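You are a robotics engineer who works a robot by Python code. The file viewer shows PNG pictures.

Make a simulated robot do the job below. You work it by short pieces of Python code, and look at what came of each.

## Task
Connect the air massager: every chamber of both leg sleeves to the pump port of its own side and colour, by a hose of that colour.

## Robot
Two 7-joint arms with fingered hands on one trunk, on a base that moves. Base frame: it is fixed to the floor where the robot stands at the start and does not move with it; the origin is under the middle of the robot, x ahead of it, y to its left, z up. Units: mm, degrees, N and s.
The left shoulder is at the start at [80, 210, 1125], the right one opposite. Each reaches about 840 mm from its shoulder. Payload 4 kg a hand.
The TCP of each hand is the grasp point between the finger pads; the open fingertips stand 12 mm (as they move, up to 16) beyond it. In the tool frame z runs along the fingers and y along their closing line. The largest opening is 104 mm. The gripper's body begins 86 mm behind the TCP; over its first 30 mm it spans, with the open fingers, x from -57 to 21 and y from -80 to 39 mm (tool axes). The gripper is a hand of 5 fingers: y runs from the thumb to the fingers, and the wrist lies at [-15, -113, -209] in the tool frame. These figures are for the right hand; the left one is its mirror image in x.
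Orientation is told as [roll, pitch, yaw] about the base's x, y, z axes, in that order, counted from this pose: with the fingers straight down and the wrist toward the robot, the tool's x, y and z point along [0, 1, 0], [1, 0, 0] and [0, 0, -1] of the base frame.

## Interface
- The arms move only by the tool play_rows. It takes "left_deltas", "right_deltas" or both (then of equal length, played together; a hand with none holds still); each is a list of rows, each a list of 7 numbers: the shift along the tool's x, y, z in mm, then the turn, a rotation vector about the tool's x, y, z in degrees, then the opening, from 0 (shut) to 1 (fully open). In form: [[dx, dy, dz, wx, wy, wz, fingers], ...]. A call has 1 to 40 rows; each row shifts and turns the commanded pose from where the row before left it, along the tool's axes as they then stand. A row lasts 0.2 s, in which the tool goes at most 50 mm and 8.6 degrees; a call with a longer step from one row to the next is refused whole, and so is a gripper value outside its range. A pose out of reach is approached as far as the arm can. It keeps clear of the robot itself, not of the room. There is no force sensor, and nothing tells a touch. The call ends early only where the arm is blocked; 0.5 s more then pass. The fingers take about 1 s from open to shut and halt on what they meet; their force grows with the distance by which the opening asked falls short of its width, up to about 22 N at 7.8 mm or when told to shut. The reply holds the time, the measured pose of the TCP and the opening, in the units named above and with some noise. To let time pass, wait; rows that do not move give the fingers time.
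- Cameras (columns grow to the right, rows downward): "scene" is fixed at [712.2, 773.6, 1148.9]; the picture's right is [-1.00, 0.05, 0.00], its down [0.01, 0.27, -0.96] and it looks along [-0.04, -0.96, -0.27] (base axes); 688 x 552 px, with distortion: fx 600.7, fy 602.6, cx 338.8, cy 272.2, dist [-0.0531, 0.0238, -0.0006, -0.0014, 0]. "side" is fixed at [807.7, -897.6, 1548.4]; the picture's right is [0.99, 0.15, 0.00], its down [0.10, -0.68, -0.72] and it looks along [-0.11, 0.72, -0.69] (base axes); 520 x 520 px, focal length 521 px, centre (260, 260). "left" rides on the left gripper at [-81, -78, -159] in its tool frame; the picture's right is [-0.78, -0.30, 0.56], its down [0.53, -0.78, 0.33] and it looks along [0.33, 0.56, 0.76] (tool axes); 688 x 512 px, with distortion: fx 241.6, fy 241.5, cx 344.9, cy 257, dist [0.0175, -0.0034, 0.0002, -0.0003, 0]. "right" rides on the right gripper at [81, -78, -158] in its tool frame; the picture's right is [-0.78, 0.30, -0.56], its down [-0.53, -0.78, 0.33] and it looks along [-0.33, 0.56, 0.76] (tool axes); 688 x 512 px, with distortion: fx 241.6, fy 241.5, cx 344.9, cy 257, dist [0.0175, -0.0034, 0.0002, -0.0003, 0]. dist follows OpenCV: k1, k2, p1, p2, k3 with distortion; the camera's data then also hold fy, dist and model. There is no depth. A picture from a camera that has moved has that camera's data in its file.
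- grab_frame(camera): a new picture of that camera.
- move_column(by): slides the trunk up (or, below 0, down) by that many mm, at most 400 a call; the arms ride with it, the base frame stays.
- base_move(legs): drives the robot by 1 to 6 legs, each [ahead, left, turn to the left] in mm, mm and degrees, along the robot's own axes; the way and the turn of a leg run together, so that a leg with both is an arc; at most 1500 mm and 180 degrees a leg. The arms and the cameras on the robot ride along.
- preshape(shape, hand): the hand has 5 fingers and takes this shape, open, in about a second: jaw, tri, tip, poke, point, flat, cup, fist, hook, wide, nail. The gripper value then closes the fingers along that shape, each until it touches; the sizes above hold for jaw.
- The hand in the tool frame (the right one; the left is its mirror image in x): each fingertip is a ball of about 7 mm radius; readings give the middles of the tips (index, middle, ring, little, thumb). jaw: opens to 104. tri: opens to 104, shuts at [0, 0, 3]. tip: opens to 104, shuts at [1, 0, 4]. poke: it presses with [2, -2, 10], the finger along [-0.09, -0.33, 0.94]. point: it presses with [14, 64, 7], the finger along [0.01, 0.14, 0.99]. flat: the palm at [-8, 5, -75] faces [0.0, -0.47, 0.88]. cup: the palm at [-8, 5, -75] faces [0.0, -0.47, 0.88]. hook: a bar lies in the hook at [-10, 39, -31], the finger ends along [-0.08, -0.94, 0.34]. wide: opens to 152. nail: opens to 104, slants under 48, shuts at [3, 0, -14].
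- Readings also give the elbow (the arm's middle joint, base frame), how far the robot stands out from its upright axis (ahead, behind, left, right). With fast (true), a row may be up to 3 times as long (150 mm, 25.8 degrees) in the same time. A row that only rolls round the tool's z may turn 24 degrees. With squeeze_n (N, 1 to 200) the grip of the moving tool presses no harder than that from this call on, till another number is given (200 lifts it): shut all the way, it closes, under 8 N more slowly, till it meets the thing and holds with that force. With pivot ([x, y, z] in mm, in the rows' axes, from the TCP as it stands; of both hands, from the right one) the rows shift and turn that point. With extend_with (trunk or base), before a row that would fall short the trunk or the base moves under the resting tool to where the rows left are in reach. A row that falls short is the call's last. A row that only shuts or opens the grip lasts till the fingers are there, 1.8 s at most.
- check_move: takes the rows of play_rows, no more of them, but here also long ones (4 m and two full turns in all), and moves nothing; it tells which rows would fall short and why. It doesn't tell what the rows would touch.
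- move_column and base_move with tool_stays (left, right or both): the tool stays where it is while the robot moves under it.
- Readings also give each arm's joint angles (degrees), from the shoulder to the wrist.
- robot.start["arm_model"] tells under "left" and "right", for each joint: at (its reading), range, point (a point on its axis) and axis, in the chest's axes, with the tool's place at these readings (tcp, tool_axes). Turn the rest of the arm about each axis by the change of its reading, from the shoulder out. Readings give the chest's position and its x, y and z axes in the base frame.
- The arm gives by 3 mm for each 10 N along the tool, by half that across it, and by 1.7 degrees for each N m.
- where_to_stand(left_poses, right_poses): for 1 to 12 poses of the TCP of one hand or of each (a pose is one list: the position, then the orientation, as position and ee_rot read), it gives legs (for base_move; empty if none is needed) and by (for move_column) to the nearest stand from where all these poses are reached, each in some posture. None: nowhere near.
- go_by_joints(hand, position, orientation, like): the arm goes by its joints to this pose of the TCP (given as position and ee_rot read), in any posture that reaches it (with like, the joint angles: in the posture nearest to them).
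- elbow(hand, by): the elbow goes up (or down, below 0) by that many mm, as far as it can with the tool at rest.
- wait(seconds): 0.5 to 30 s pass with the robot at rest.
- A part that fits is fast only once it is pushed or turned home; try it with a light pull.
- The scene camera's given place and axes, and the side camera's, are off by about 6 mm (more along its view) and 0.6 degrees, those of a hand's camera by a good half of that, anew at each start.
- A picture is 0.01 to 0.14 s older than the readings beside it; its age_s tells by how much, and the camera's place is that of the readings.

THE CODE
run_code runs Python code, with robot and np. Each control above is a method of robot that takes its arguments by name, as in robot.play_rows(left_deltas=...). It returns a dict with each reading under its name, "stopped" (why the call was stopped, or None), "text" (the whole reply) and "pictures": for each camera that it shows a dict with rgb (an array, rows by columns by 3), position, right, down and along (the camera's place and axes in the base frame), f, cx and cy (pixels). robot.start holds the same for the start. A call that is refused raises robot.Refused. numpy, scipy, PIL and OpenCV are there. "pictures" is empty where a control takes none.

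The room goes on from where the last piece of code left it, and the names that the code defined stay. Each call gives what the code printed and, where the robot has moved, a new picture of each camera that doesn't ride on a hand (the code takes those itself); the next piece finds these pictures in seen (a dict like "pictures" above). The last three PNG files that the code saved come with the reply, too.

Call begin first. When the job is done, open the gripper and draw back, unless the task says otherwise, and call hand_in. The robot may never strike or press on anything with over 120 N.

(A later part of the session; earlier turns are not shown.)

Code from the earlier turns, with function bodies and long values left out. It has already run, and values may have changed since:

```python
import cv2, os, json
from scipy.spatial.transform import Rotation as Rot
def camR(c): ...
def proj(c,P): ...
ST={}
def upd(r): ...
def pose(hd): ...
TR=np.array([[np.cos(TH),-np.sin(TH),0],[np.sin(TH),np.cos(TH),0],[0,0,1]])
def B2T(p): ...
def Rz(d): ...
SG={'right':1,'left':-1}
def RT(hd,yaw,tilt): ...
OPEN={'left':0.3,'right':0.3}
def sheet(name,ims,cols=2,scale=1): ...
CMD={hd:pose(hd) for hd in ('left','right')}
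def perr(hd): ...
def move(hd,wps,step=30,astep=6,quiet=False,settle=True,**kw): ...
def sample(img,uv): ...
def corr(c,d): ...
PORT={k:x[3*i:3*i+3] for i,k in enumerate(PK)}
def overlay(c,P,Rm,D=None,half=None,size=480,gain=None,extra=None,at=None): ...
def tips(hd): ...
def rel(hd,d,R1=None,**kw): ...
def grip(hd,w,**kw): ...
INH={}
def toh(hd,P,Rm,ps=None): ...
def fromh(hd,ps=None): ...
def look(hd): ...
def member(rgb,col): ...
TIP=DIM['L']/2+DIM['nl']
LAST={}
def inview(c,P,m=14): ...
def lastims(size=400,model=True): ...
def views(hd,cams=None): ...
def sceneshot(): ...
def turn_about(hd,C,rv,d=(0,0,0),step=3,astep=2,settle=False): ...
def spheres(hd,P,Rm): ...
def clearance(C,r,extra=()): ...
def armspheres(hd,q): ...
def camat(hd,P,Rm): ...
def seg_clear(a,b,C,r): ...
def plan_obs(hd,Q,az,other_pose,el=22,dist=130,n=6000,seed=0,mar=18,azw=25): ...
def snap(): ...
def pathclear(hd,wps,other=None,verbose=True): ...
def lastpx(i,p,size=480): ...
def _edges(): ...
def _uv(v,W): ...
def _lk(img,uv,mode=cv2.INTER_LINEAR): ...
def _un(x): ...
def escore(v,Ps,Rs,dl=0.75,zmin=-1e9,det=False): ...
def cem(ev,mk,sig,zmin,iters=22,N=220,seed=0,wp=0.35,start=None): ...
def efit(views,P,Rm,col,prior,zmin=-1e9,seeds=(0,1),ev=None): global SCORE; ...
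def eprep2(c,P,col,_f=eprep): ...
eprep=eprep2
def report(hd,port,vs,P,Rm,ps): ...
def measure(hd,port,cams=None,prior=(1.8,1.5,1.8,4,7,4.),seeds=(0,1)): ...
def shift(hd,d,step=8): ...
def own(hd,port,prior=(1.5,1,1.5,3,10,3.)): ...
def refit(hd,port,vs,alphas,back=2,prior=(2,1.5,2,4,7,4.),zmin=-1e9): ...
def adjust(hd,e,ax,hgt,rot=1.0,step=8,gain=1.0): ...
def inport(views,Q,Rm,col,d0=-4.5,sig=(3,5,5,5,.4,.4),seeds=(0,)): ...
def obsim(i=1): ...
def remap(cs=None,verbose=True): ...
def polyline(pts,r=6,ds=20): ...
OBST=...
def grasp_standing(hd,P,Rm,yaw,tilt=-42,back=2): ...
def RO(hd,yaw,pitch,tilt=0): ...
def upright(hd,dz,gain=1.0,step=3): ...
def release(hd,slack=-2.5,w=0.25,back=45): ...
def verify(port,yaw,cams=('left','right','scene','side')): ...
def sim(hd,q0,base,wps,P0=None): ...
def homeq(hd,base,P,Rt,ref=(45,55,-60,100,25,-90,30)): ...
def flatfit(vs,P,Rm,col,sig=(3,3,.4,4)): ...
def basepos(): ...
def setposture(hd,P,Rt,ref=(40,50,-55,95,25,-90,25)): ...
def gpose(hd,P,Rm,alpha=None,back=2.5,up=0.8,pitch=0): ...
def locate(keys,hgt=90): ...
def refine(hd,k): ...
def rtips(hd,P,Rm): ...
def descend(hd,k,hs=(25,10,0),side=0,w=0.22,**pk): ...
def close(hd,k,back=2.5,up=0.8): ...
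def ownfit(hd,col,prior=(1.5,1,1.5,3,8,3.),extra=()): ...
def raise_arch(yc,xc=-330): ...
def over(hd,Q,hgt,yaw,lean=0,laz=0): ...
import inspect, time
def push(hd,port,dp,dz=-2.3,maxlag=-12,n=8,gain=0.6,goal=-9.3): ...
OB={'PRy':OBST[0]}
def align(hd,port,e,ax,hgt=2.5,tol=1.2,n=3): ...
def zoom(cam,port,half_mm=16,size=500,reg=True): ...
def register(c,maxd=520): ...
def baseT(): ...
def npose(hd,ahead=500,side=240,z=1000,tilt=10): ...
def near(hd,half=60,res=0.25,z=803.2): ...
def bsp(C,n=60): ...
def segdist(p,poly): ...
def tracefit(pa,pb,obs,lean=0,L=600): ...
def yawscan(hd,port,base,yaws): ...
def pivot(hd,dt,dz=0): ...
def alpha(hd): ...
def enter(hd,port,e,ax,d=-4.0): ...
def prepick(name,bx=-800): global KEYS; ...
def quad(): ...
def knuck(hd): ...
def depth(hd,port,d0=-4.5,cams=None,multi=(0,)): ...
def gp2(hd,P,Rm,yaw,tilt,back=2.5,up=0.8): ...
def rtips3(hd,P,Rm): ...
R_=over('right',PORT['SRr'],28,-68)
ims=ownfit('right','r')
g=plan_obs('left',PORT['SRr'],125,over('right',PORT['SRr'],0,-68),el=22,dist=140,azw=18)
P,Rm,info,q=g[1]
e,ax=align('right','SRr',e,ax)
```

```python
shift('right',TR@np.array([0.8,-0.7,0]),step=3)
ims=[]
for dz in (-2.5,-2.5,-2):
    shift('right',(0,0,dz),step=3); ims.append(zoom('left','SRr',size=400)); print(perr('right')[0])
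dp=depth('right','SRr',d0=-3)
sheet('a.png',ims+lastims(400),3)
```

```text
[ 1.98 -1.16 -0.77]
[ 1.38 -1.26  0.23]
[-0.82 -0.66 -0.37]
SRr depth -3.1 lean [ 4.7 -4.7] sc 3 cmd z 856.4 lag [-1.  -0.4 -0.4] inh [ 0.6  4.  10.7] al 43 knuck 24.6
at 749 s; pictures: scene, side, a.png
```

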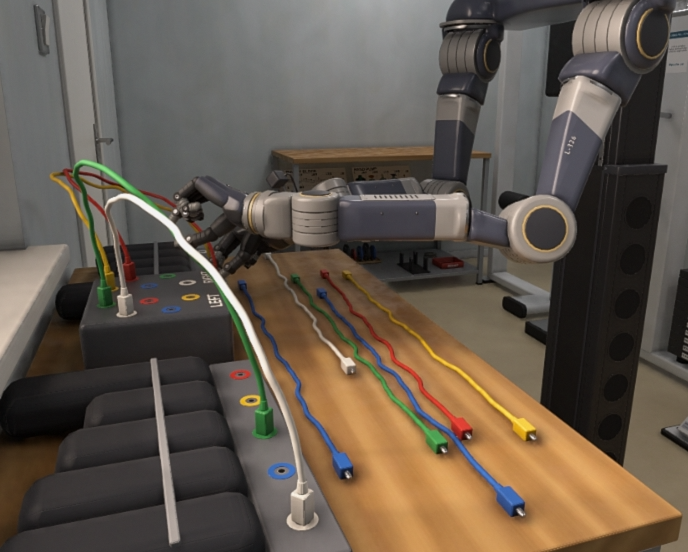

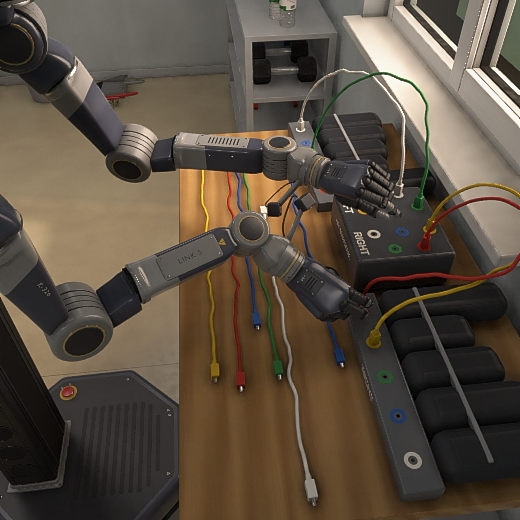

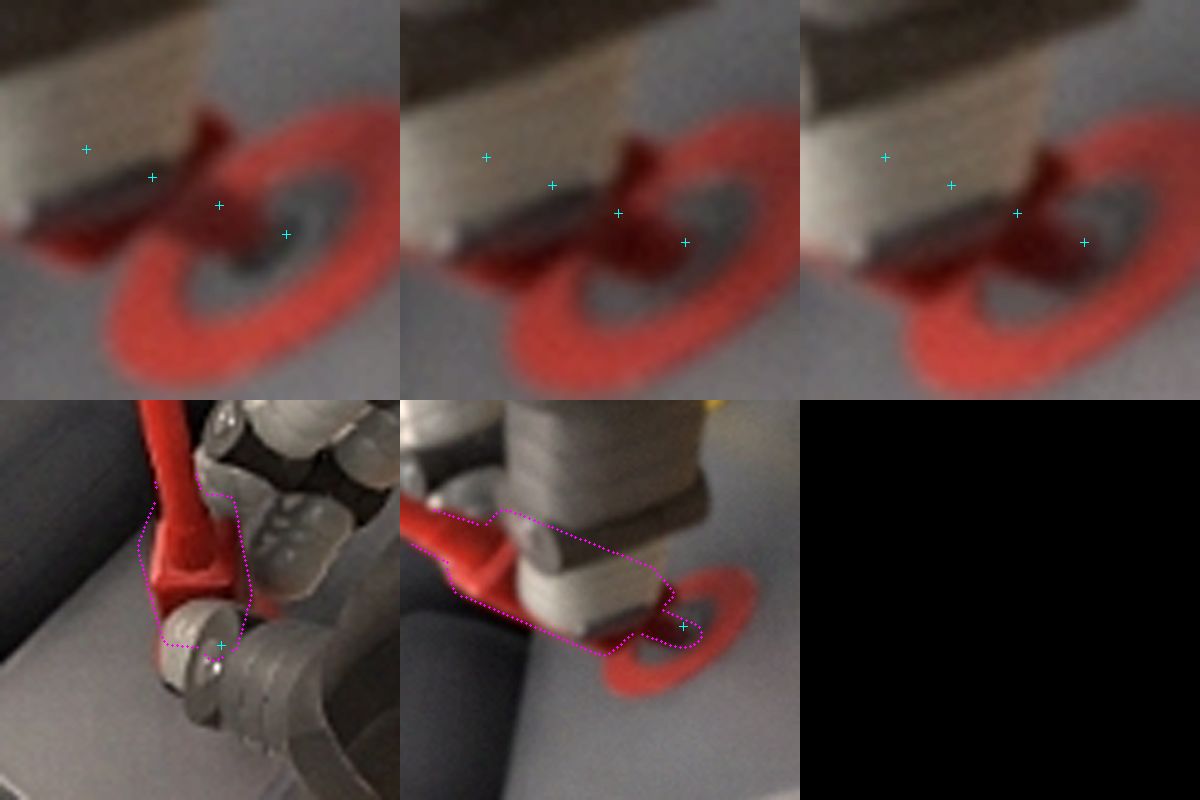

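```python
dp=depth('right','SRr',d0=-3,multi=(0,-1,1,-2))
print([(c['hand'],c.get('reg')) for c in LAST['views']])
sheet('a.png',lastims(500),2)
```

```text
[(3.0, np.float64(-3.7)), (3.0, np.float64(-3.7)), (2.9, np.float64(-3.7)), (3.0, np.float64(-3.7))]
SRr depth -3.7 lean [ 6.2 -6. ] sc 3 cmd z 856.4 lag [-1.  -0.4 -0.4] inh [ 0.1  4.4 11.2] al 42 knuck 24.6
[('right', (['PRw', 'PRb', 'SRb', 'SRw'], 0.03)), ('left', (['PRw'], 0.0))]
at 749 s; pictures: a.png
```

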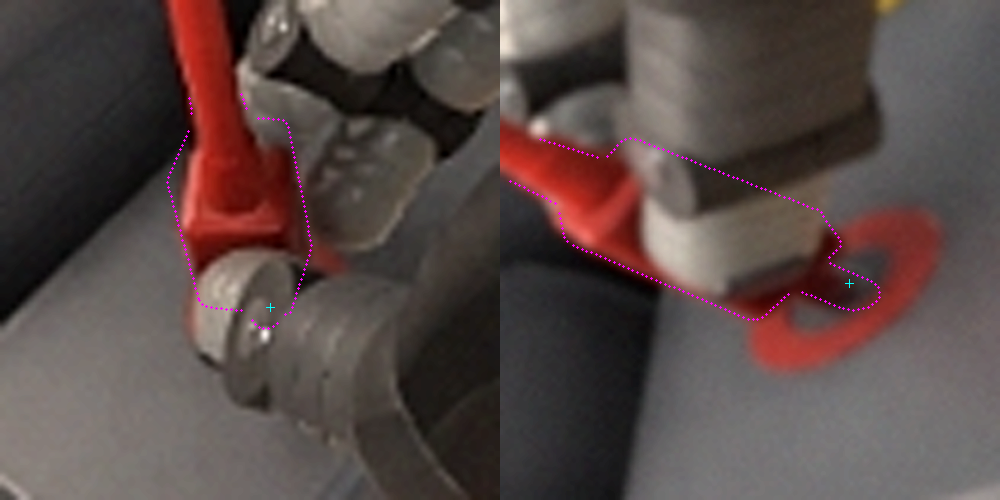

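```python
def mkinh(hd,p,al,side=0,roll=0):
    a=np.radians(al); s=np.radians(side); n=np.array([-SG[hd]*np.cos(a)*np.cos(s),np.sin(s),np.sin(a)*np.cos(s)]); y=np.array([0,1.,0]); y=y-(y@n)*n; y/=np.linalg.norm(y)
    return np.array(p,float),np.stack([np.cross(y,n),y,n],1)@Rz(roll)
b=INH['right'][1]; print('roll',np.degrees(np.arcsin(b[1,0])))
INH['right']=mkinh('right',(-0.6,1.2,9.3),46,-8)
vs=views('right'); ps=vs[0]['true']; P0,R0_=fromh('right',ps); print((P0+TIP*R0_[:,2]-PORT['SRr'])@TR,np.degrees(-R0_[:,2]@TR))
P,Rm=efit(vs[:1],P0,R0_,'r',(0.8,0.8,0.8,2,2,8),seeds=(0,1)); e,ax=report('right','SRr',vs,P,Rm,ps); b=INH['right'][1]; print('roll',np.degrees(np.arcsin(b[1,0])))
sheet('a.png',lastims(500),2)
```

```text
roll -5.188840658346819
[ 0.04  1.33 -3.49] [-0.28 -1.29 57.28]
SRr tip [-0.1  1.6 -3.6] lean [ 0.  -1.9] | inh [-0.7  1.2  9.4] al 46 sc 3 sp 0.0 w 6.7 lag [-1.  -0.4 -0.4]
roll -13.13706619668184
at 749 s; pictures: a.png
```

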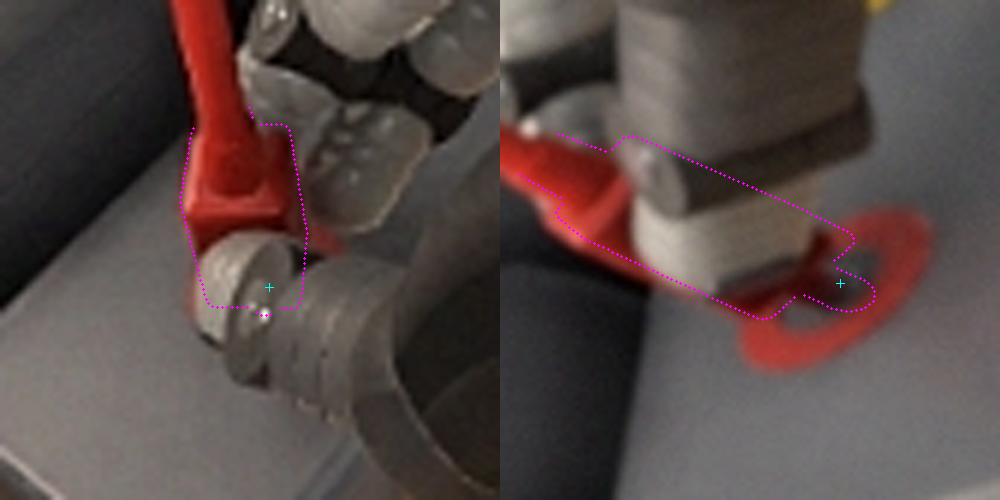

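```python
from scipy.ndimage import gaussian_filter1d
RO_=13.3; A48=np.linspace(0,2*np.pi,48,endpoint=False); D48=np.stack([np.cos(A48),np.sin(A48),0*A48],1); TT=np.arange(-9,9.01,0.25)
def ringedges(c,k,sq,img):
    W=PORT[k]+RO_*D48; u0=proj(c,W); H,Wd=img.shape[:2]
    tg=np.roll(u0,-1,0)-np.roll(u0,1,0); nr=np.stack([tg[:,1],-tg[:,0]],1); ln=np.linalg.norm(nr,axis=1); nr/=ln[:,None]+1e-9
    nr*=np.sign(((u0-u0.mean(0))*nr).sum(1))[:,None]
    band=np.abs(((u0-proj(c,PORT[k]+7*D48))*nr).sum(1))
    uv=u0[:,None]+TT[None,:,None]*nr[:,None]
    ok=(u0[:,0]>8)&(u0[:,1]>8)&(u0[:,0]<Wd-8)&(u0[:,1]<H-8)&(band>1.7)
    s=sample(sq,uv); rgb=s**2; g=np.linalg.norm(gaussian_filter1d(s,2.0,axis=1,order=1),axis=2)*4
    col=k[2]
    if col=='w': m=np.log(rgb.min(2)+8)
    else: m=member(rgb,col)
    out=[]
    for i in np.nonzero(ok)[0]:
        w=int(4*np.clip(band[i]*0.5,1.0,2.2)); best=None
        for j in np.nonzero((g[i,1:-1]>g[i,:-2])&(g[i,1:-1]>=g[i,2:])&(g[i,1:-1]>0.35))[0]+1:
            if j<10 or j>len(TT)-11: continue
            a,b=m[i,j-w],m[i,j+w]
            good=(a-b>0.45 and rgb[i,j-w].min()>60) if col=='w' else (a>-0.02 and b<0.0 and a-b>0.09)
            if good and (best is None or g[i,j]>best[0]):
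                dj=0.5*(g[i,j-1]-g[i,j+1])/(g[i,j-1]-2*g[i,j]+g[i,j+1]); best=(g[i,j],TT[j]+0.25*dj)
        if best: out.append(np.r_[W[i],u0[i]+best[1]*nr[i],nr[i],best[1],min(1,ln[i]/2)])
    return np.array(out).reshape(-1,9)
def register2(c,maxd=560,focus=None,dbg=False):
    img=c['rgb'].astype(np.float32); sq=np.sqrt(img); E=[]; ks=[]
    for k,P in PORT.items():
        if np.linalg.norm(P-c['position'])>maxd or not inview(c,P,4): continue
        e=ringedges(c,k,sq,img)
        if len(e)<8: continue
        # per-ring shift by consensus
        gx=np.arange(-6,6.1,0.33); S=np.stack(np.meshgrid(gx,gx),-1).reshape(-1,2); r=S@e[:,5:7].T-e[:,7]; sc=np.exp(-(r/0.45)**2).sum(1)-0.02*(S**2).sum(1)
        inl=np.abs(r[sc.argmax()])<0.8; ev=np.linalg.eigvalsh(e[inl,5:7].T@e[inl,5:7]) if inl.sum()>1 else [0]
        if inl.sum()<12 or ev[0]<2.0: continue
        wt=1.0 if focus is None else 1/np.sqrt(1+(np.linalg.norm(P-focus)/130)**2)
        e=e[inl]; e[:,8]*=wt; E.append(e); ks.append('%s:%d'%(k,inl.sum()))
        if dbg: print('  ',k,inl.sum(),S[sc.argmax()].round(1),'rad %.2f'%(-r[sc.argmax()][inl].mean()))
    if not E: print('  no rings for',c['hand']); return c
    E=np.vstack(E); f=lambda d:((proj(corr(c,d),E[:,:3])-E[:,3:5])*E[:,5:7]).sum(1)
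    pr=np.array([1.3,1.3,1.3,.2,.2,.2]); d=np.zeros(6); w=np.ones(len(E))
    for it in range(4):
        r0=f(d); J=np.stack([(f(d+1e-2*np.eye(6)[j])-r0)/1e-2 for j in range(6)],1)
        if it: w=1/(1+(r0/0.5)**2)
        ww=w*E[:,8]**2/0.5**2; d=d-np.linalg.solve(J.T@(ww[:,None]*J)+np.diag(1/pr**2),J.T@(ww*r0)+d/pr**2)
    c2=corr(c,d); c2['reg']=(ks,round(float(np.median(np.abs(f(d)))),2),d.round(1).tolist())
    dR=camR(c2).T@camR(c); p,r_=c['poses'][c['hand']]
    c2['true']=(c2['position']+dR@(p-c['position']),dR@r_)
    return c2
ims=[]
for hd in ('right','left'):
    c=look(hd); t=time.time(); c2=register2(c,focus=PORT['SRr'],dbg=True); print(hd,c2.get('reg'),time.time()-t)
    im=cv2.resize(c['rgb'],None,fx=3,fy=3,interpolation=cv2.INTER_CUBIC)
    for k,P in PORT.items():
        if inview(c,P):
            for q in proj(c2,P+RO_*D48[::3]): cv2.circle(im,(int(round(q[0]*3+1)),int(round(q[1]*3+1))),1,(255,0,255),-1)
    u=(proj(c2,PORT['SRr'])[0]*3).astype(int); x0=int(np.clip(u[0]-500,0,2064-800)); y0=int(np.clip(u[1]-400,0,1536-800)); ims.append(im[y0:y0+800,x0:x0+800])
sheet('a.png',ims,2)
```

```text
   PRw 22 [-1.4  0.9] rad -0.26
   PRg 20 [-1.   0.3] rad -0.27
   PRr 16 [-0.1 -0.4] rad -0.00
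   SRy 12 [-0.1 -1.7] rad 0.10
   SRb 35 [-0.7 -1. ] rad -0.12
   SRw 36 [-0.4 -1.4] rad -0.21
right (['PRw:22', 'PRg:20', 'PRr:16', 'SRy:12', 'SRb:35', 'SRw:36'], 0.25, [0.7, 0.4, 0.6, -0.1, -0.0, 0.3]) 0.14978384971618652
   PLr 18 [-0.7  1.9] rad -0.04
   PRy 14 [0.3 0.3] rad 0.05
   PRg 27 [-1.   2.3] rad -0.16
   PRr 21 [-0.1  0.9] rad 0.02
   SRr 21 [-1.   0.3] rad -0.08
   SRy 19 [-5.7  4.6] rad -0.05
left (['PLr:18', 'PRy:14', 'PRg:27', 'PRr:21', 'SRr:21', 'SRy:19'], 0.34, [0.2, 0.3, -0.6, 0.3, 0.0, 0.1]) 0.10838770866394043
at 749 s; pictures: a.png
```

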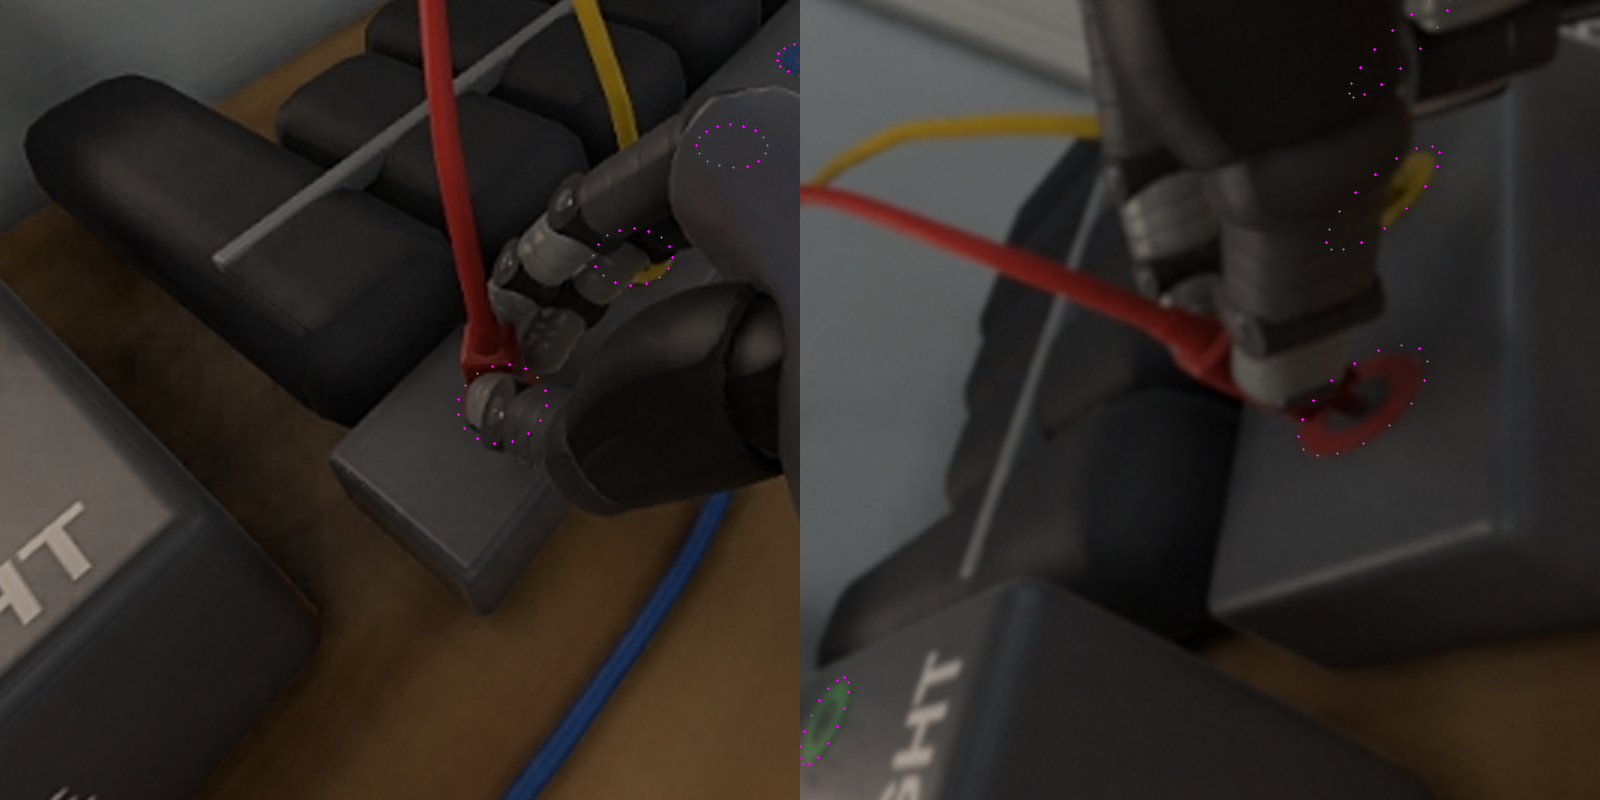

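```python
RO_=13.1
s=inspect.getsource(register2).replace("wt=1.0 if focus is None else 1/np.sqrt(1+(np.linalg.norm(P-focus)/130)**2)","wt=1.0 if focus is None else (1.6 if k==focus else 1.0 if body(k)==body(focus) else 0.45)/np.sqrt(1+(np.linalg.norm(P-PORT[focus])/160)**2)").replace("-0.02*(S**2).sum(1)","-0.12*(S**2).sum(1)")
def body(k): return 'P' if k[0]=='P' else k[:2]
exec(s); SRC_register2=s
register_old=register
FOCUS=['SRr']
def register(c,maxd=560): return register2(c,maxd,FOCUS[0])
def cem2(ev,mk,sig,zmin,pen,iters=16,N=160,seed=0,wp=0.35):
    rs=np.random.RandomState(seed); sig=np.array(sig,float); mu=np.zeros(len(sig)); C=np.diag(sig**2)
    for it in range(iters):
        dl=max(0.75,1.8-it*0.16); U=rs.multivariate_normal(mu,C,N); U[0]=mu; Ps,Rs=mk(U)
        sc_=sum(escore(v,Ps,Rs,dl,zmin) for v in ev)-wp*((U/sig)**2).sum(1)-pen(Ps,Rs)
        E=U[np.argsort(-sc_)[:N//9]]; dd=E-mu; mu=E.mean(0); C=0.35*C+0.65*(dd.T@dd/len(E))+np.diag((0.01*sig)**2)
    Ps,Rs=mk(mu[None]); return float(sum(escore(v,Ps,Rs,0.75,zmin) for v in ev)[0]),Ps[0],Rs[0]
def depth(hd,port,d0=None,cams=None,sig=(0.9,0.9,1.3,2.5,3.5,5),**kw):
    FOCUS[0]=port; LAST['cams']=cams or LAST['cams']; vs=views(hd); ps=next((c.get('true') for c in vs if c['hand']==hd),None) or pose(hd)
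    P0,R0=fromh(hd,ps); Q=PORT[port]; ev=[eprep(c,P0,port[2]) for c in vs]
    mk=lambda U:(P0+U[:,:3]@R0.T,R0@Rot.from_rotvec(np.radians(U[:,3:])).as_matrix())
    def mouth(Ps,Rs): n=Rs[:,:,2]; return (Ps+((Q[2]-1.5-Ps[:,2])/n[:,2])[:,None]*n-Q)[:,:2]
    LAST['score'],P,Rm=cem2(ev,mk,sig,Q[2]+0.2,lambda Ps,Rs:0.5*(mouth(Ps,Rs)**2).sum(1)/0.6**2,wp=0.5)
    dp=(P+TIP*Rm[:,2]-Q)[2]; INH[hd]=toh(hd,P,Rm,ps)
    print('%s depth %.1f lean'%(port,dp),np.degrees(-(Rm[:,2]@TR)[:2]).round(1),'off',(np.r_[mouth(P[None],Rm[None])[0],0]@TR)[:2].round(1),'sc %.0f cmd z %.1f lag'%(LAST['score'],CMD[hd][0][2]),(perr(hd)[0]@TR).round(1),'inh',INH[hd][0].round(1),'al %.0f knuck'%alpha(hd),knuck(hd)[0])
    LAST.update(views=vs,P=P,R=Rm,port=port,dp=dp); return dp
INH['right']=mkinh('right',(-0.6,1.2,9.3),46,-8,-10)
dp=depth('right','SRr')
print([(c['hand'],c.get('reg')) for c in LAST['views']])
sheet('a.png',lastims(500)+[zoom('left','SRr')],3)
```

```text
SRr depth -2.5 lean [ 0.5 -0.5] off [0.5 0.6] sc 5 cmd z 856.4 lag [-1.  -0.4 -0.4] inh [0.7 1.7 9.1] al 45 knuck 24.6
[('right', (['PRw:24', 'PRg:17', 'PRr:15', 'SRy:13', 'SRb:39', 'SRw:42'], 0.27, [0.3, 0.5, 0.6, -0.1, 0.0, 0.2])), ('left', (['PLr:20', 'PRy:22', 'PRg:25', 'PRr:20', 'SRr:21', 'SRy:21'], 0.4, [-1.0, 0.4, -0.7, 0.3, 0.2, 0.0]))]
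at 749 s; pictures: a.png
```

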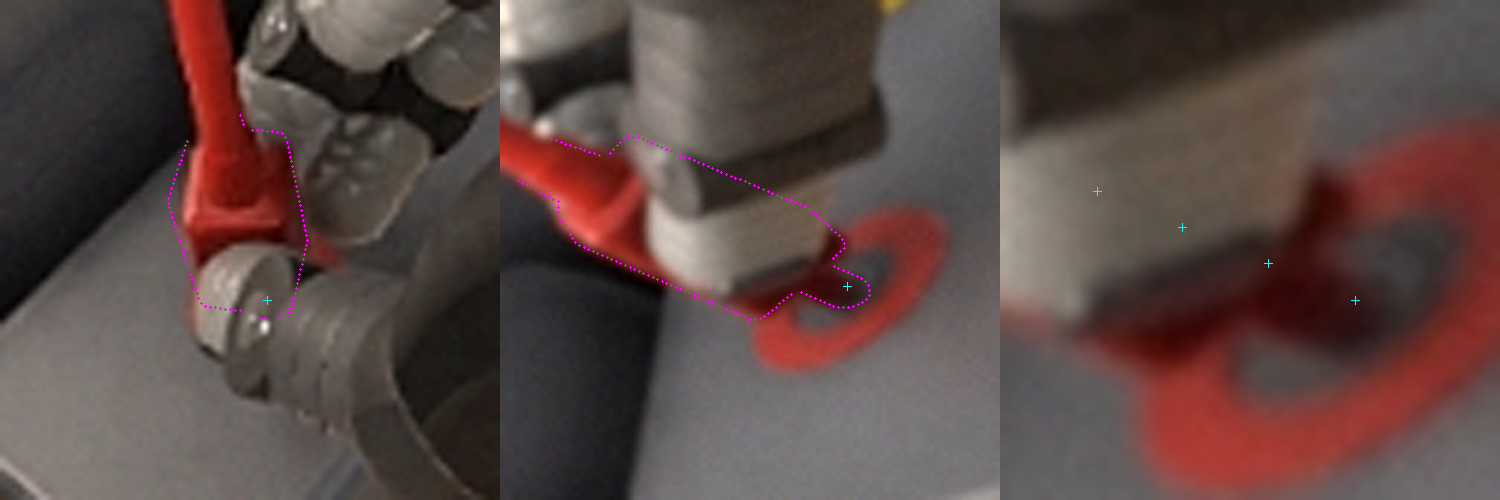

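```python
dp=push('right','SRr',dp,dz=-2.2,gain=0.35,n=7,maxlag=-11)
sheet('a.png',lastims(500)+[zoom('left','SRr')],3)
```

```text
SRr depth -3.8 lean [-0.5  0.6] off [0.5 0.7] sc 5 cmd z 854.2 lag [ 0.3 -1.  -0.1] inh [-0.1  2.5  8.4] al 45 knuck 22.4
SRr depth -4.2 lean [0.2 0.6] off [0.3 0.4] sc 5 cmd z 852.0 lag [-0.1 -0.7 -1.6] inh [1.  3.2 7.7] al 45 knuck 21.4
SRr depth -6.2 lean [ 2.2 -2.1] off [ 0.2 -0.7] sc -1 cmd z 849.8 lag [ 0.2  0.5 -2.9] inh [1.5 1.9 9.1] al 44 knuck 20.7
SRr depth -6.1 lean [ 4.3 -2.6] off [0.4 0.2] sc 4 cmd z 847.5 lag [-0.6  1.  -3.6] inh [1.9 2.1 8.5] al 41 knuck 19.1
SRr depth -6.4 lean [ 3.7 -1.4] off [-0.4 -0.2] sc 1 cmd z 845.2 lag [ 1.6  1.8 -5. ] inh [4.2 3.3 9.6] al 40 knuck 18.7
SRr depth -6.3 lean [ 2.3 -1.4] off [-0.3  0.1] sc 3 cmd z 842.8 lag [ 1.8  1.2 -6.1] inh [ 5.   4.2 10.9] al 41 knuck 17.5
SRr depth -6.7 lean [ 4.2 -0.7] off [ 0.6 -0.3] sc 7 cmd z 840.4 lag [-0.5  1.4 -7.7] inh [5.  3.4 9.4] al 38 knuck 15.8
at 756 s; pictures: scene, side, a.png
```

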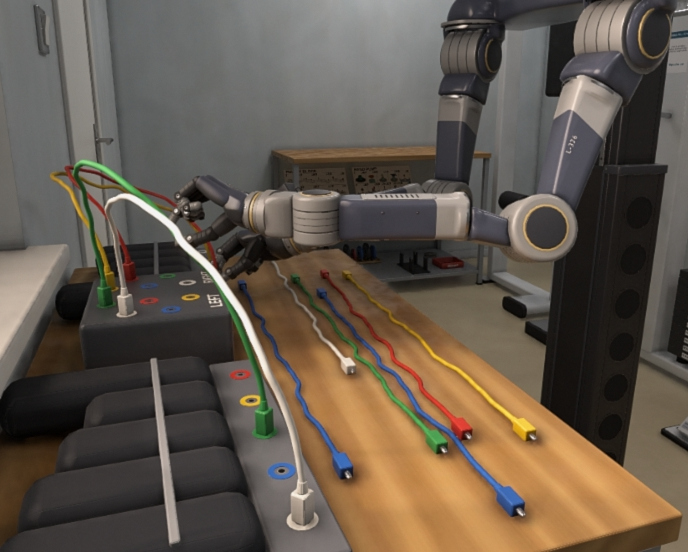

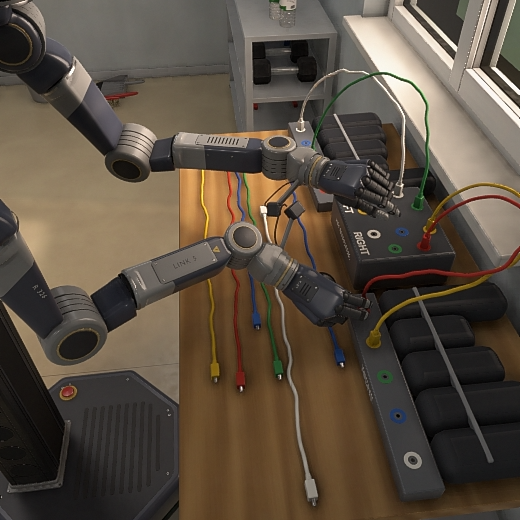

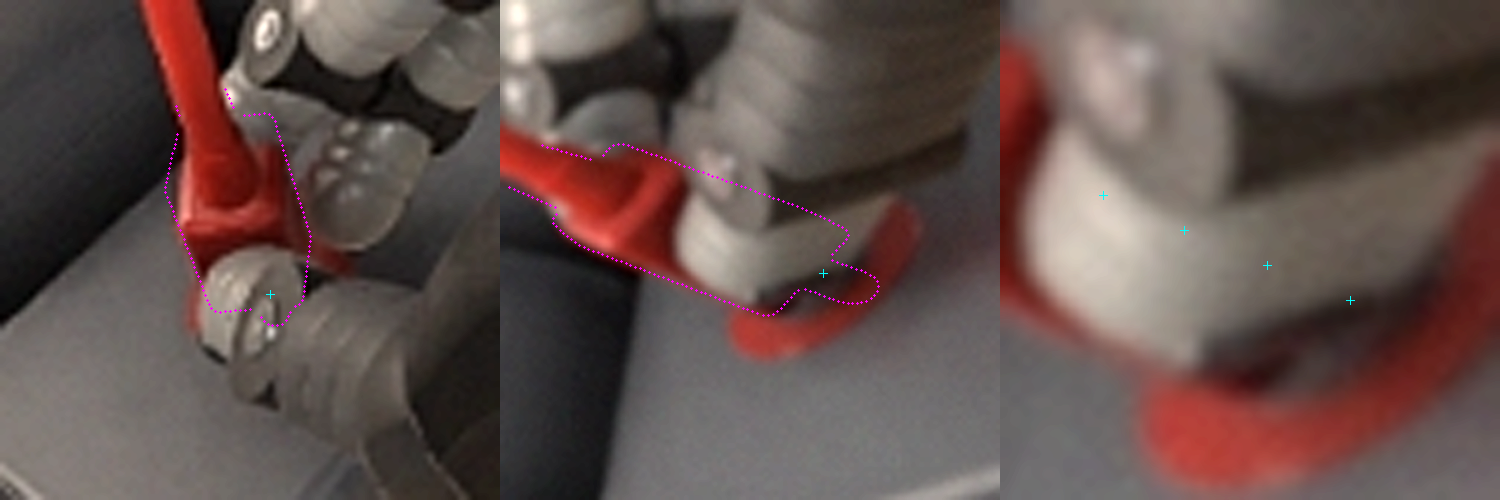

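```python
shift('right',(0,0,3.5),step=3)
print(ST['right_fingertips'], B2T(tips('right')[[0,1,4]]))
vs=views('right'); ps=vs[0]['true']
print((ps[0]-pose('right')[0])@TR)
vs2=[dict(c) for c in vs]
vs2[0]['caps']=[cp for cp in vs[0]['caps'] if np.linalg.norm(cp[0]-tips('right')[0])>1]
res=[]
for j,d0 in enumerate((-3,-5,-7,-5)):
    P,Rm,dp=inport(vs2,PORT['SRr'],RT('right',-68,0)@Rz(0 if j<3 else 10),'r',d0=d0,seeds=(j,),sig=(2,4,4,8,.6,.6)); res.append((LAST['score'],P,Rm,dp))
    print(round(LAST['score'],1),round(dp,1),np.degrees(-(Rm[:,2]@TR)[:2]).round(1),toh('right',P,Rm,ps)[0])
_,P,Rm,dp=max(res,key=lambda a:a[0])
sheet('a.png',[overlay(c,P,Rm,size=600) for c in vs]+[overlay(c,None,None,at=P,size=600) for c in vs],2)
```

```text
[[12.1, 13.0, 5.3], [-6.4, 11.6, 3.8], [-24.8, -4.4, -65.9], [-36.6, -5.6, -71.2], [2.8, -8.7, 2.5]] [[ -95.93 -189.91  856.15]
 [-108.09 -195.66  843.27]
 [-110.96 -173.85  847.11]]
[-0.5   0.08 -0.27]
3.9 -6.4 [ 4.6 -1.6] [5.1  3.09 9.37]
4.1 -6.4 [ 4.5 -1.5] [5.12 3.07 9.37]
4.5 -7.3 [ 4.9 -1.3] [4.41 2.95 9.95]
2.6 -7.3 [ 4.7 -1.4] [4.39 2.91 9.96]
at 757 s; pictures: scene, side, a.png
```

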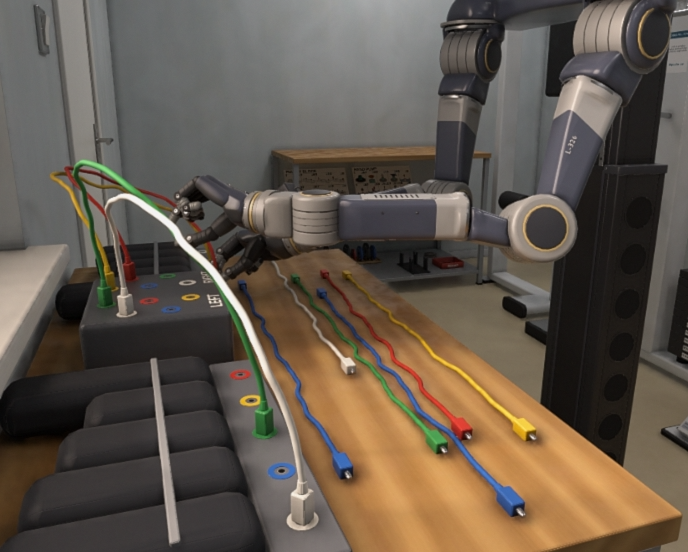

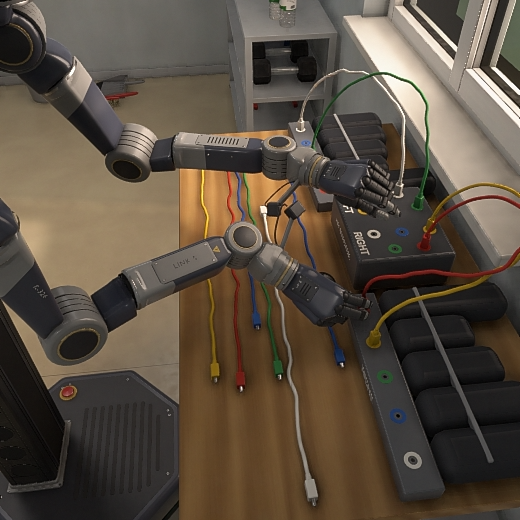

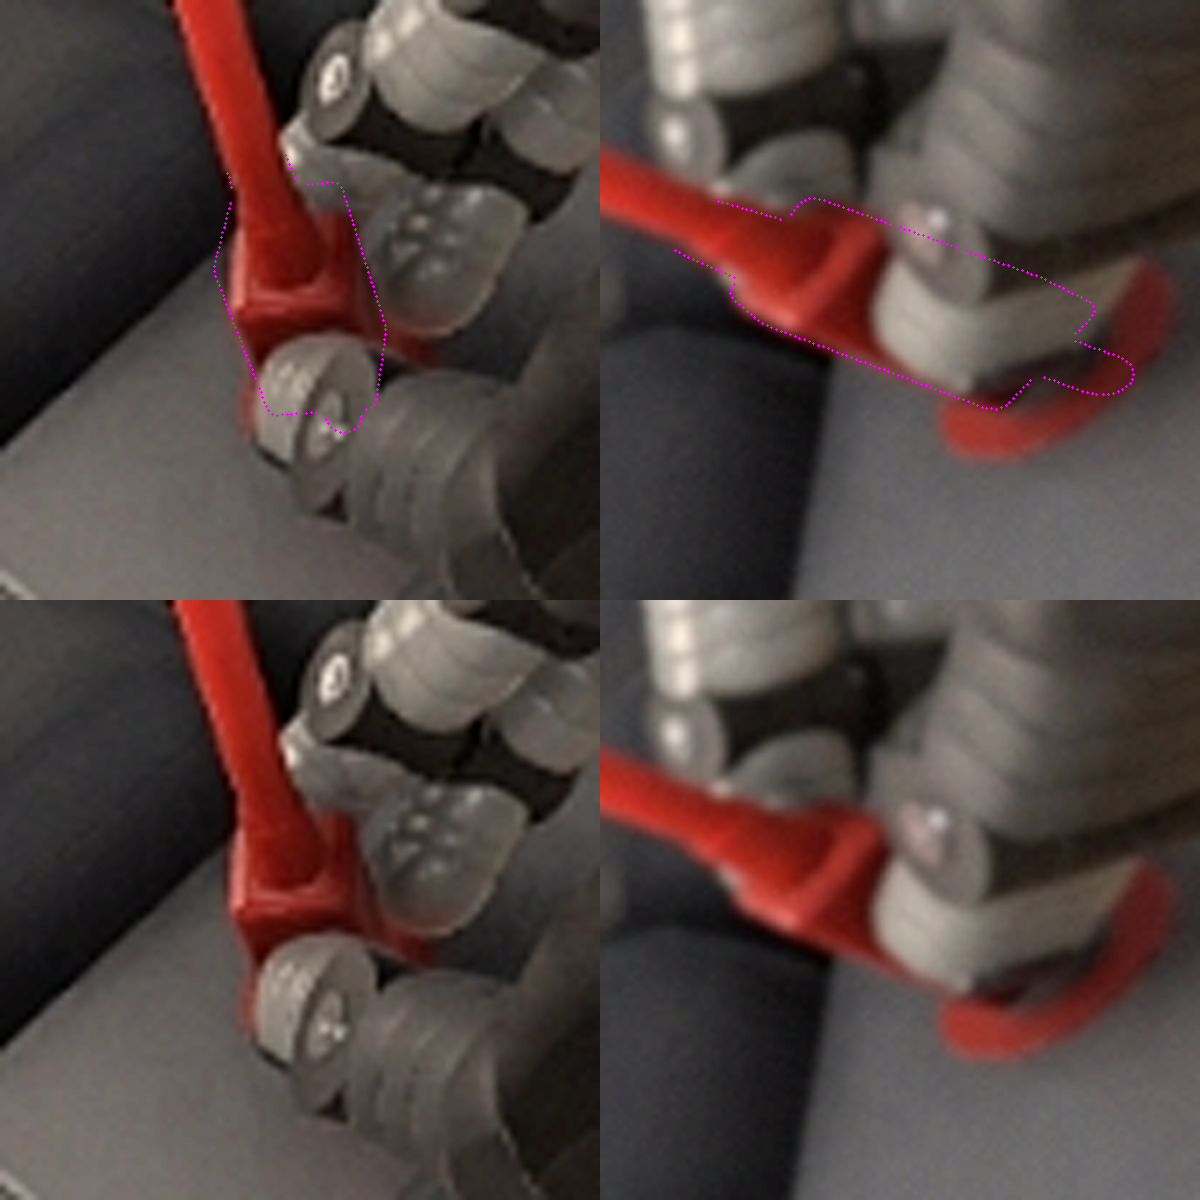

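```python
res=[]
for j,rl in enumerate((-40,-25,-10,10,25,40)):
    P,Rm,dp=inport(vs2,PORT['SRr'],RT('right',-68+rl,0),'r',d0=-5,seeds=(j,),sig=(2,4,4,6,.8,.8)); res.append((LAST['score'],P,Rm,dp)); yy=Rm[:,1]@TR
    print(rl,round(LAST['score'],1),round(dp,1),np.degrees(-(Rm[:,2]@TR)[:2]).round(1),toh('right',P,Rm,ps)[0],'yaw %.0f'%np.degrees(np.arctan2(yy[1],yy[0])))
_,P,Rm,dp=max(res,key=lambda a:a[0])
P1,R1=efit(vs2[:1],P,Rm,'r',(2,2,3,3,3,15),seeds=(0,1,2)); yy=R1[:,1]@TR
print(LAST['score'],(P1+TIP*R1[:,2]-PORT['SRr'])@TR,np.degrees(-(R1[:,2]@TR)[:2]).round(1),toh('right',P1,R1,ps)[0],'yaw %.0f'%np.degrees(np.arctan2(yy[1],yy[0])))
sheet('a.png',[overlay(c,P,Rm,size=500) for c in vs]+[overlay(c,P1,R1,size=500) for c in vs],2)
```

```text
-40 2.6 -7.0 [ 5.  -1.6] [4.27 2.58 9.29] yaw -114
-25 -0.0 -7.0 [3.8 0.9] [4.25 2.05 9.06] yaw -102
-10 1.2 -7.7 [ 4.8 -2.1] [ 4.1   2.9  10.24] yaw -61
10 5.2 -6.4 [ 4.9 -1.8] [5.09 3.17 9.45] yaw -55
25 4.0 -7.3 [ 4.7 -0.5] [4.3  3.07 9.92] yaw -52
40 2.2 -6.9 [ 3.4 -1.3] [4.8  2.48 9.62] yaw -39
4.552490327425378 [-1.46  0.16 -9.73] [ 5.3 -0.2] [ 2.03  1.76 10.7 ] yaw -49
at 757 s; pictures: a.png
```

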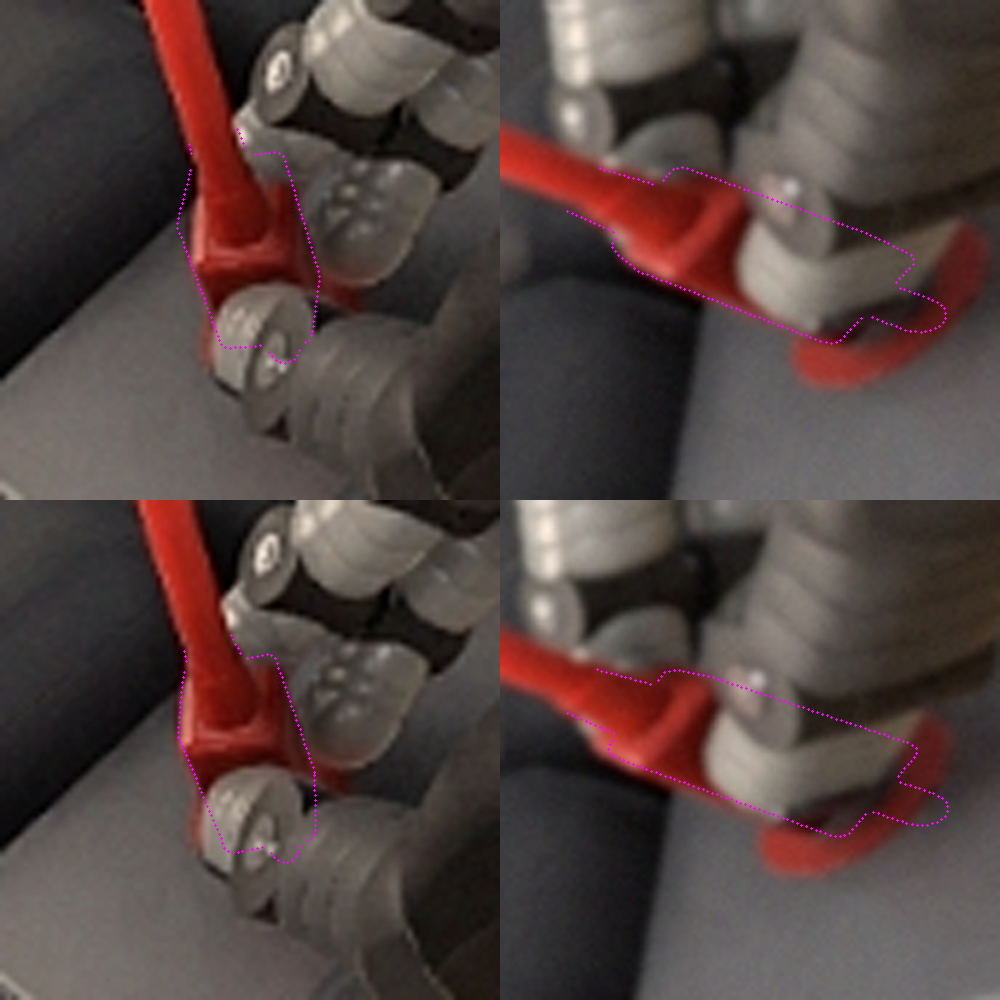

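```python
release('right',back=35)
FOCUS[0]='SRr'
remap()
ims=verify('SRr',-55,('left','right','side'))
sheet('a.png',ims+[zoom('left','SRr',size=330),zoom('right','SRr',size=330),zoom('side','SRr',size=330)],3)
```

```text
SL 2 shift [ 0.2 -0. ] turn -0.08; SR 3 shift [-0.2  0.1] turn 0.09; P 5 shift [0. 0.] turn 0.03; 
SRr depth -5.4 lean [ 1.7 -4.4] sc 14
at 761 s; pictures: scene, side, a.png
```

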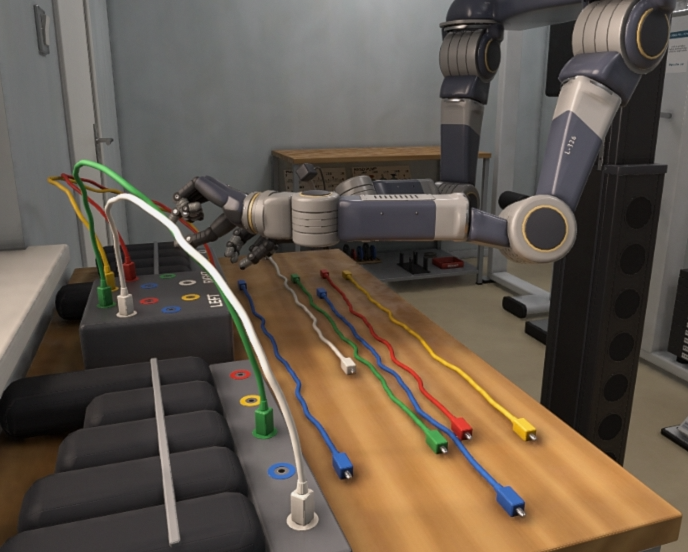

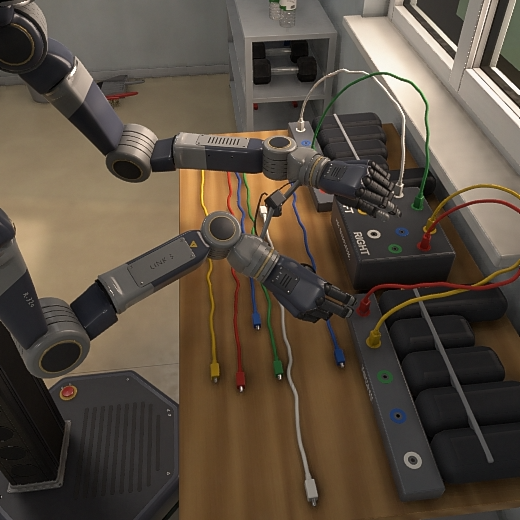

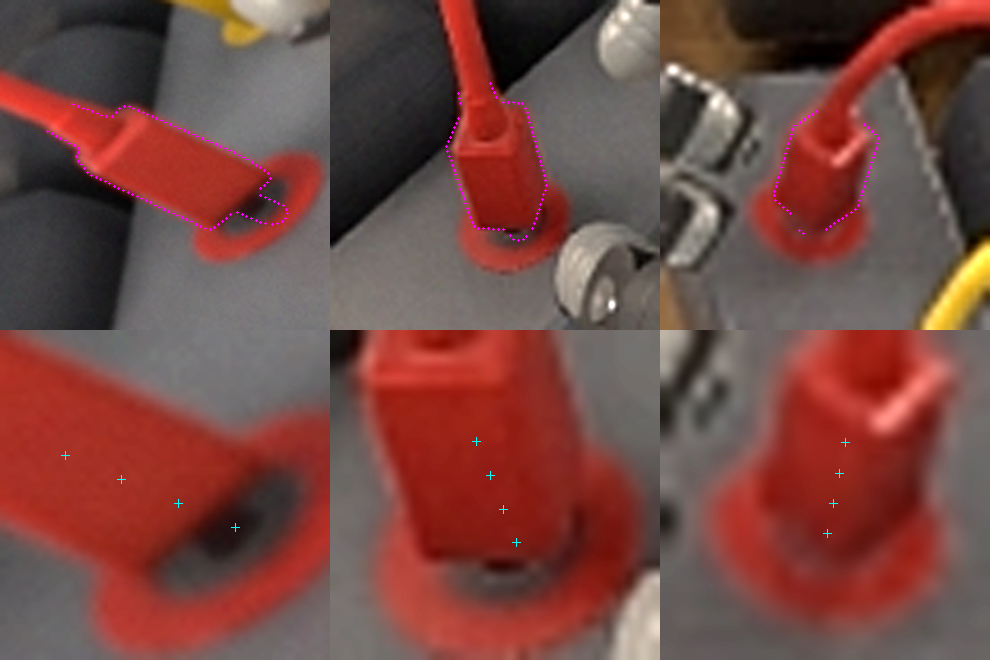

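```python
vs=[register(look('left')),register(look('right')),look('side')]
P,Rm,dp=inport(vs,PORT['SRr'],RT('right',-55,0),'r',d0=-5,seeds=(0,1),sig=(2,4,4,8,.6,.6)); yy=Rm[:,1]@TR; ywp=np.degrees(np.arctan2(yy[1],yy[0])); print(dp,np.degrees(-(Rm[:,2]@TR)[:2]).round(1),ywp)
STAND=(P,Rm)
rel('right',TR@np.array([-45,-10,15]))
upd(robot.preshape(shape='tip',hand='right')); OPEN['right']=1.0; grip('right',0.26)
Pg,Rt=grasp_standing('right',P,Rm,-60,tilt=-38,back=3.5)
z=Rt[:,2].copy()
pathclear('right',[(Pg-35*z,Rt),(Pg,Rt)])
move('right',[(Pg-35*z,Rt),(Pg-12*z,Rt)],step=12,astep=4,quiet=True)
c=register(look('right')); err=c['true'][0]-pose('right')[0]; print('reg',err,perr('right')[0])
shift('right',Pg-c['true'][0],step=5)
c=register(look('right')); ps=c['true']; t=np.array(ST['right_fingertips'])[[0,4]]@ps[1].T+ps[0]; print(((t-P)@Rm).round(1))
sheet('a.png',[overlay(c,P,Rm,size=400,extra=list(t)),overlay(register(look('left')),P,Rm,size=400,extra=list(t)),overlay(look('side'),P,Rm,size=400,extra=list(t))],3)
```

```text
-5.46249507343478 [ 1.7 -4.5] -58.30581957297234
 clearance (-5, 1, array([-113., -192.,  867.])) joint margin 51 q2min 10 q end [-23.  23.   8.  75. -32. -59.  97.]
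reg [ 0.15 -0.67  0.01] [-0.1  -1.05  1.89]
[[  0.5  19.2  -6. ]
 [  1.3 -22.5  -6.2]]
at 769 s; pictures: scene, side, a.png
```

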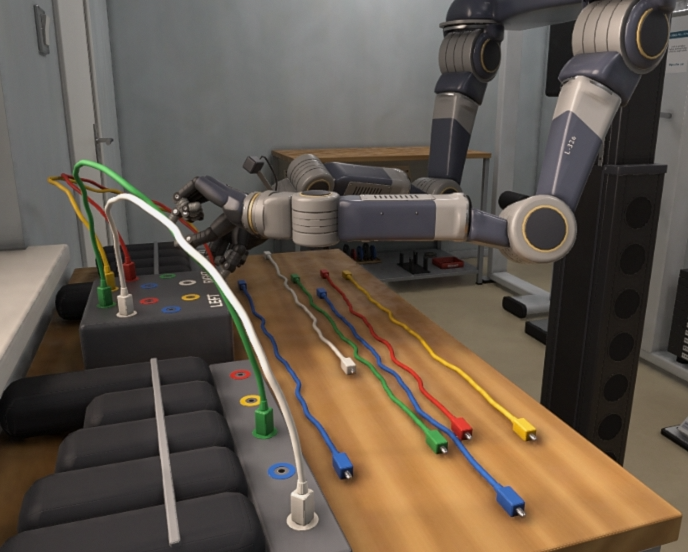

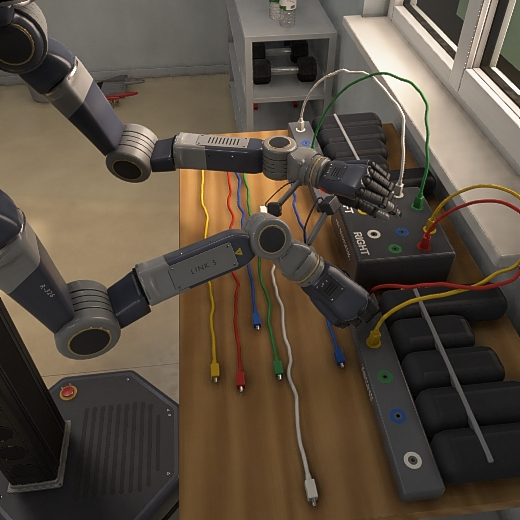

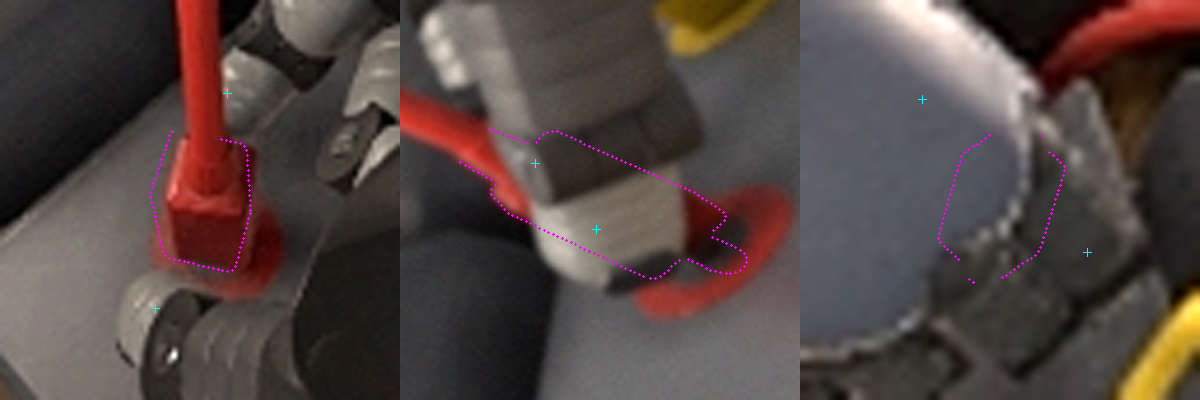

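```python
shift('right',1.2*Rm[:,1]+1.5*Rm[:,2],step=3)
grip('right',0.0)
c=register(look('right')); INH['right']=toh('right',P,Rm,c['true']); print(INH['right'][0],ST['right_fingertips'])
LAST['R']=Rm; LAST['cams']=('right','left')
dp=depth('right','SRr',sig=(1.5,1.5,1.3,3,4,8))
sheet('a.png',lastims(500)+[zoom('left','SRr')],3)
```

```text
[-2.16 -1.12  4.25] [[0.3, 9.2, 4.1], [-8.1, -3.2, -56.8], [-25.1, -5.4, -64.1], [-36.7, -6.2, -70.3], [0.2, -11.5, 1.8]]
SRr depth -5.3 lean [ 1.5 -4.7] off [0.2 0. ] sc 2 cmd z 853.7 lag [-0.1 -0.9  1. ] inh [-2.2 -0.6  4.6] al 52 knuck 9.6
at 772 s; pictures: scene, side, a.png
```

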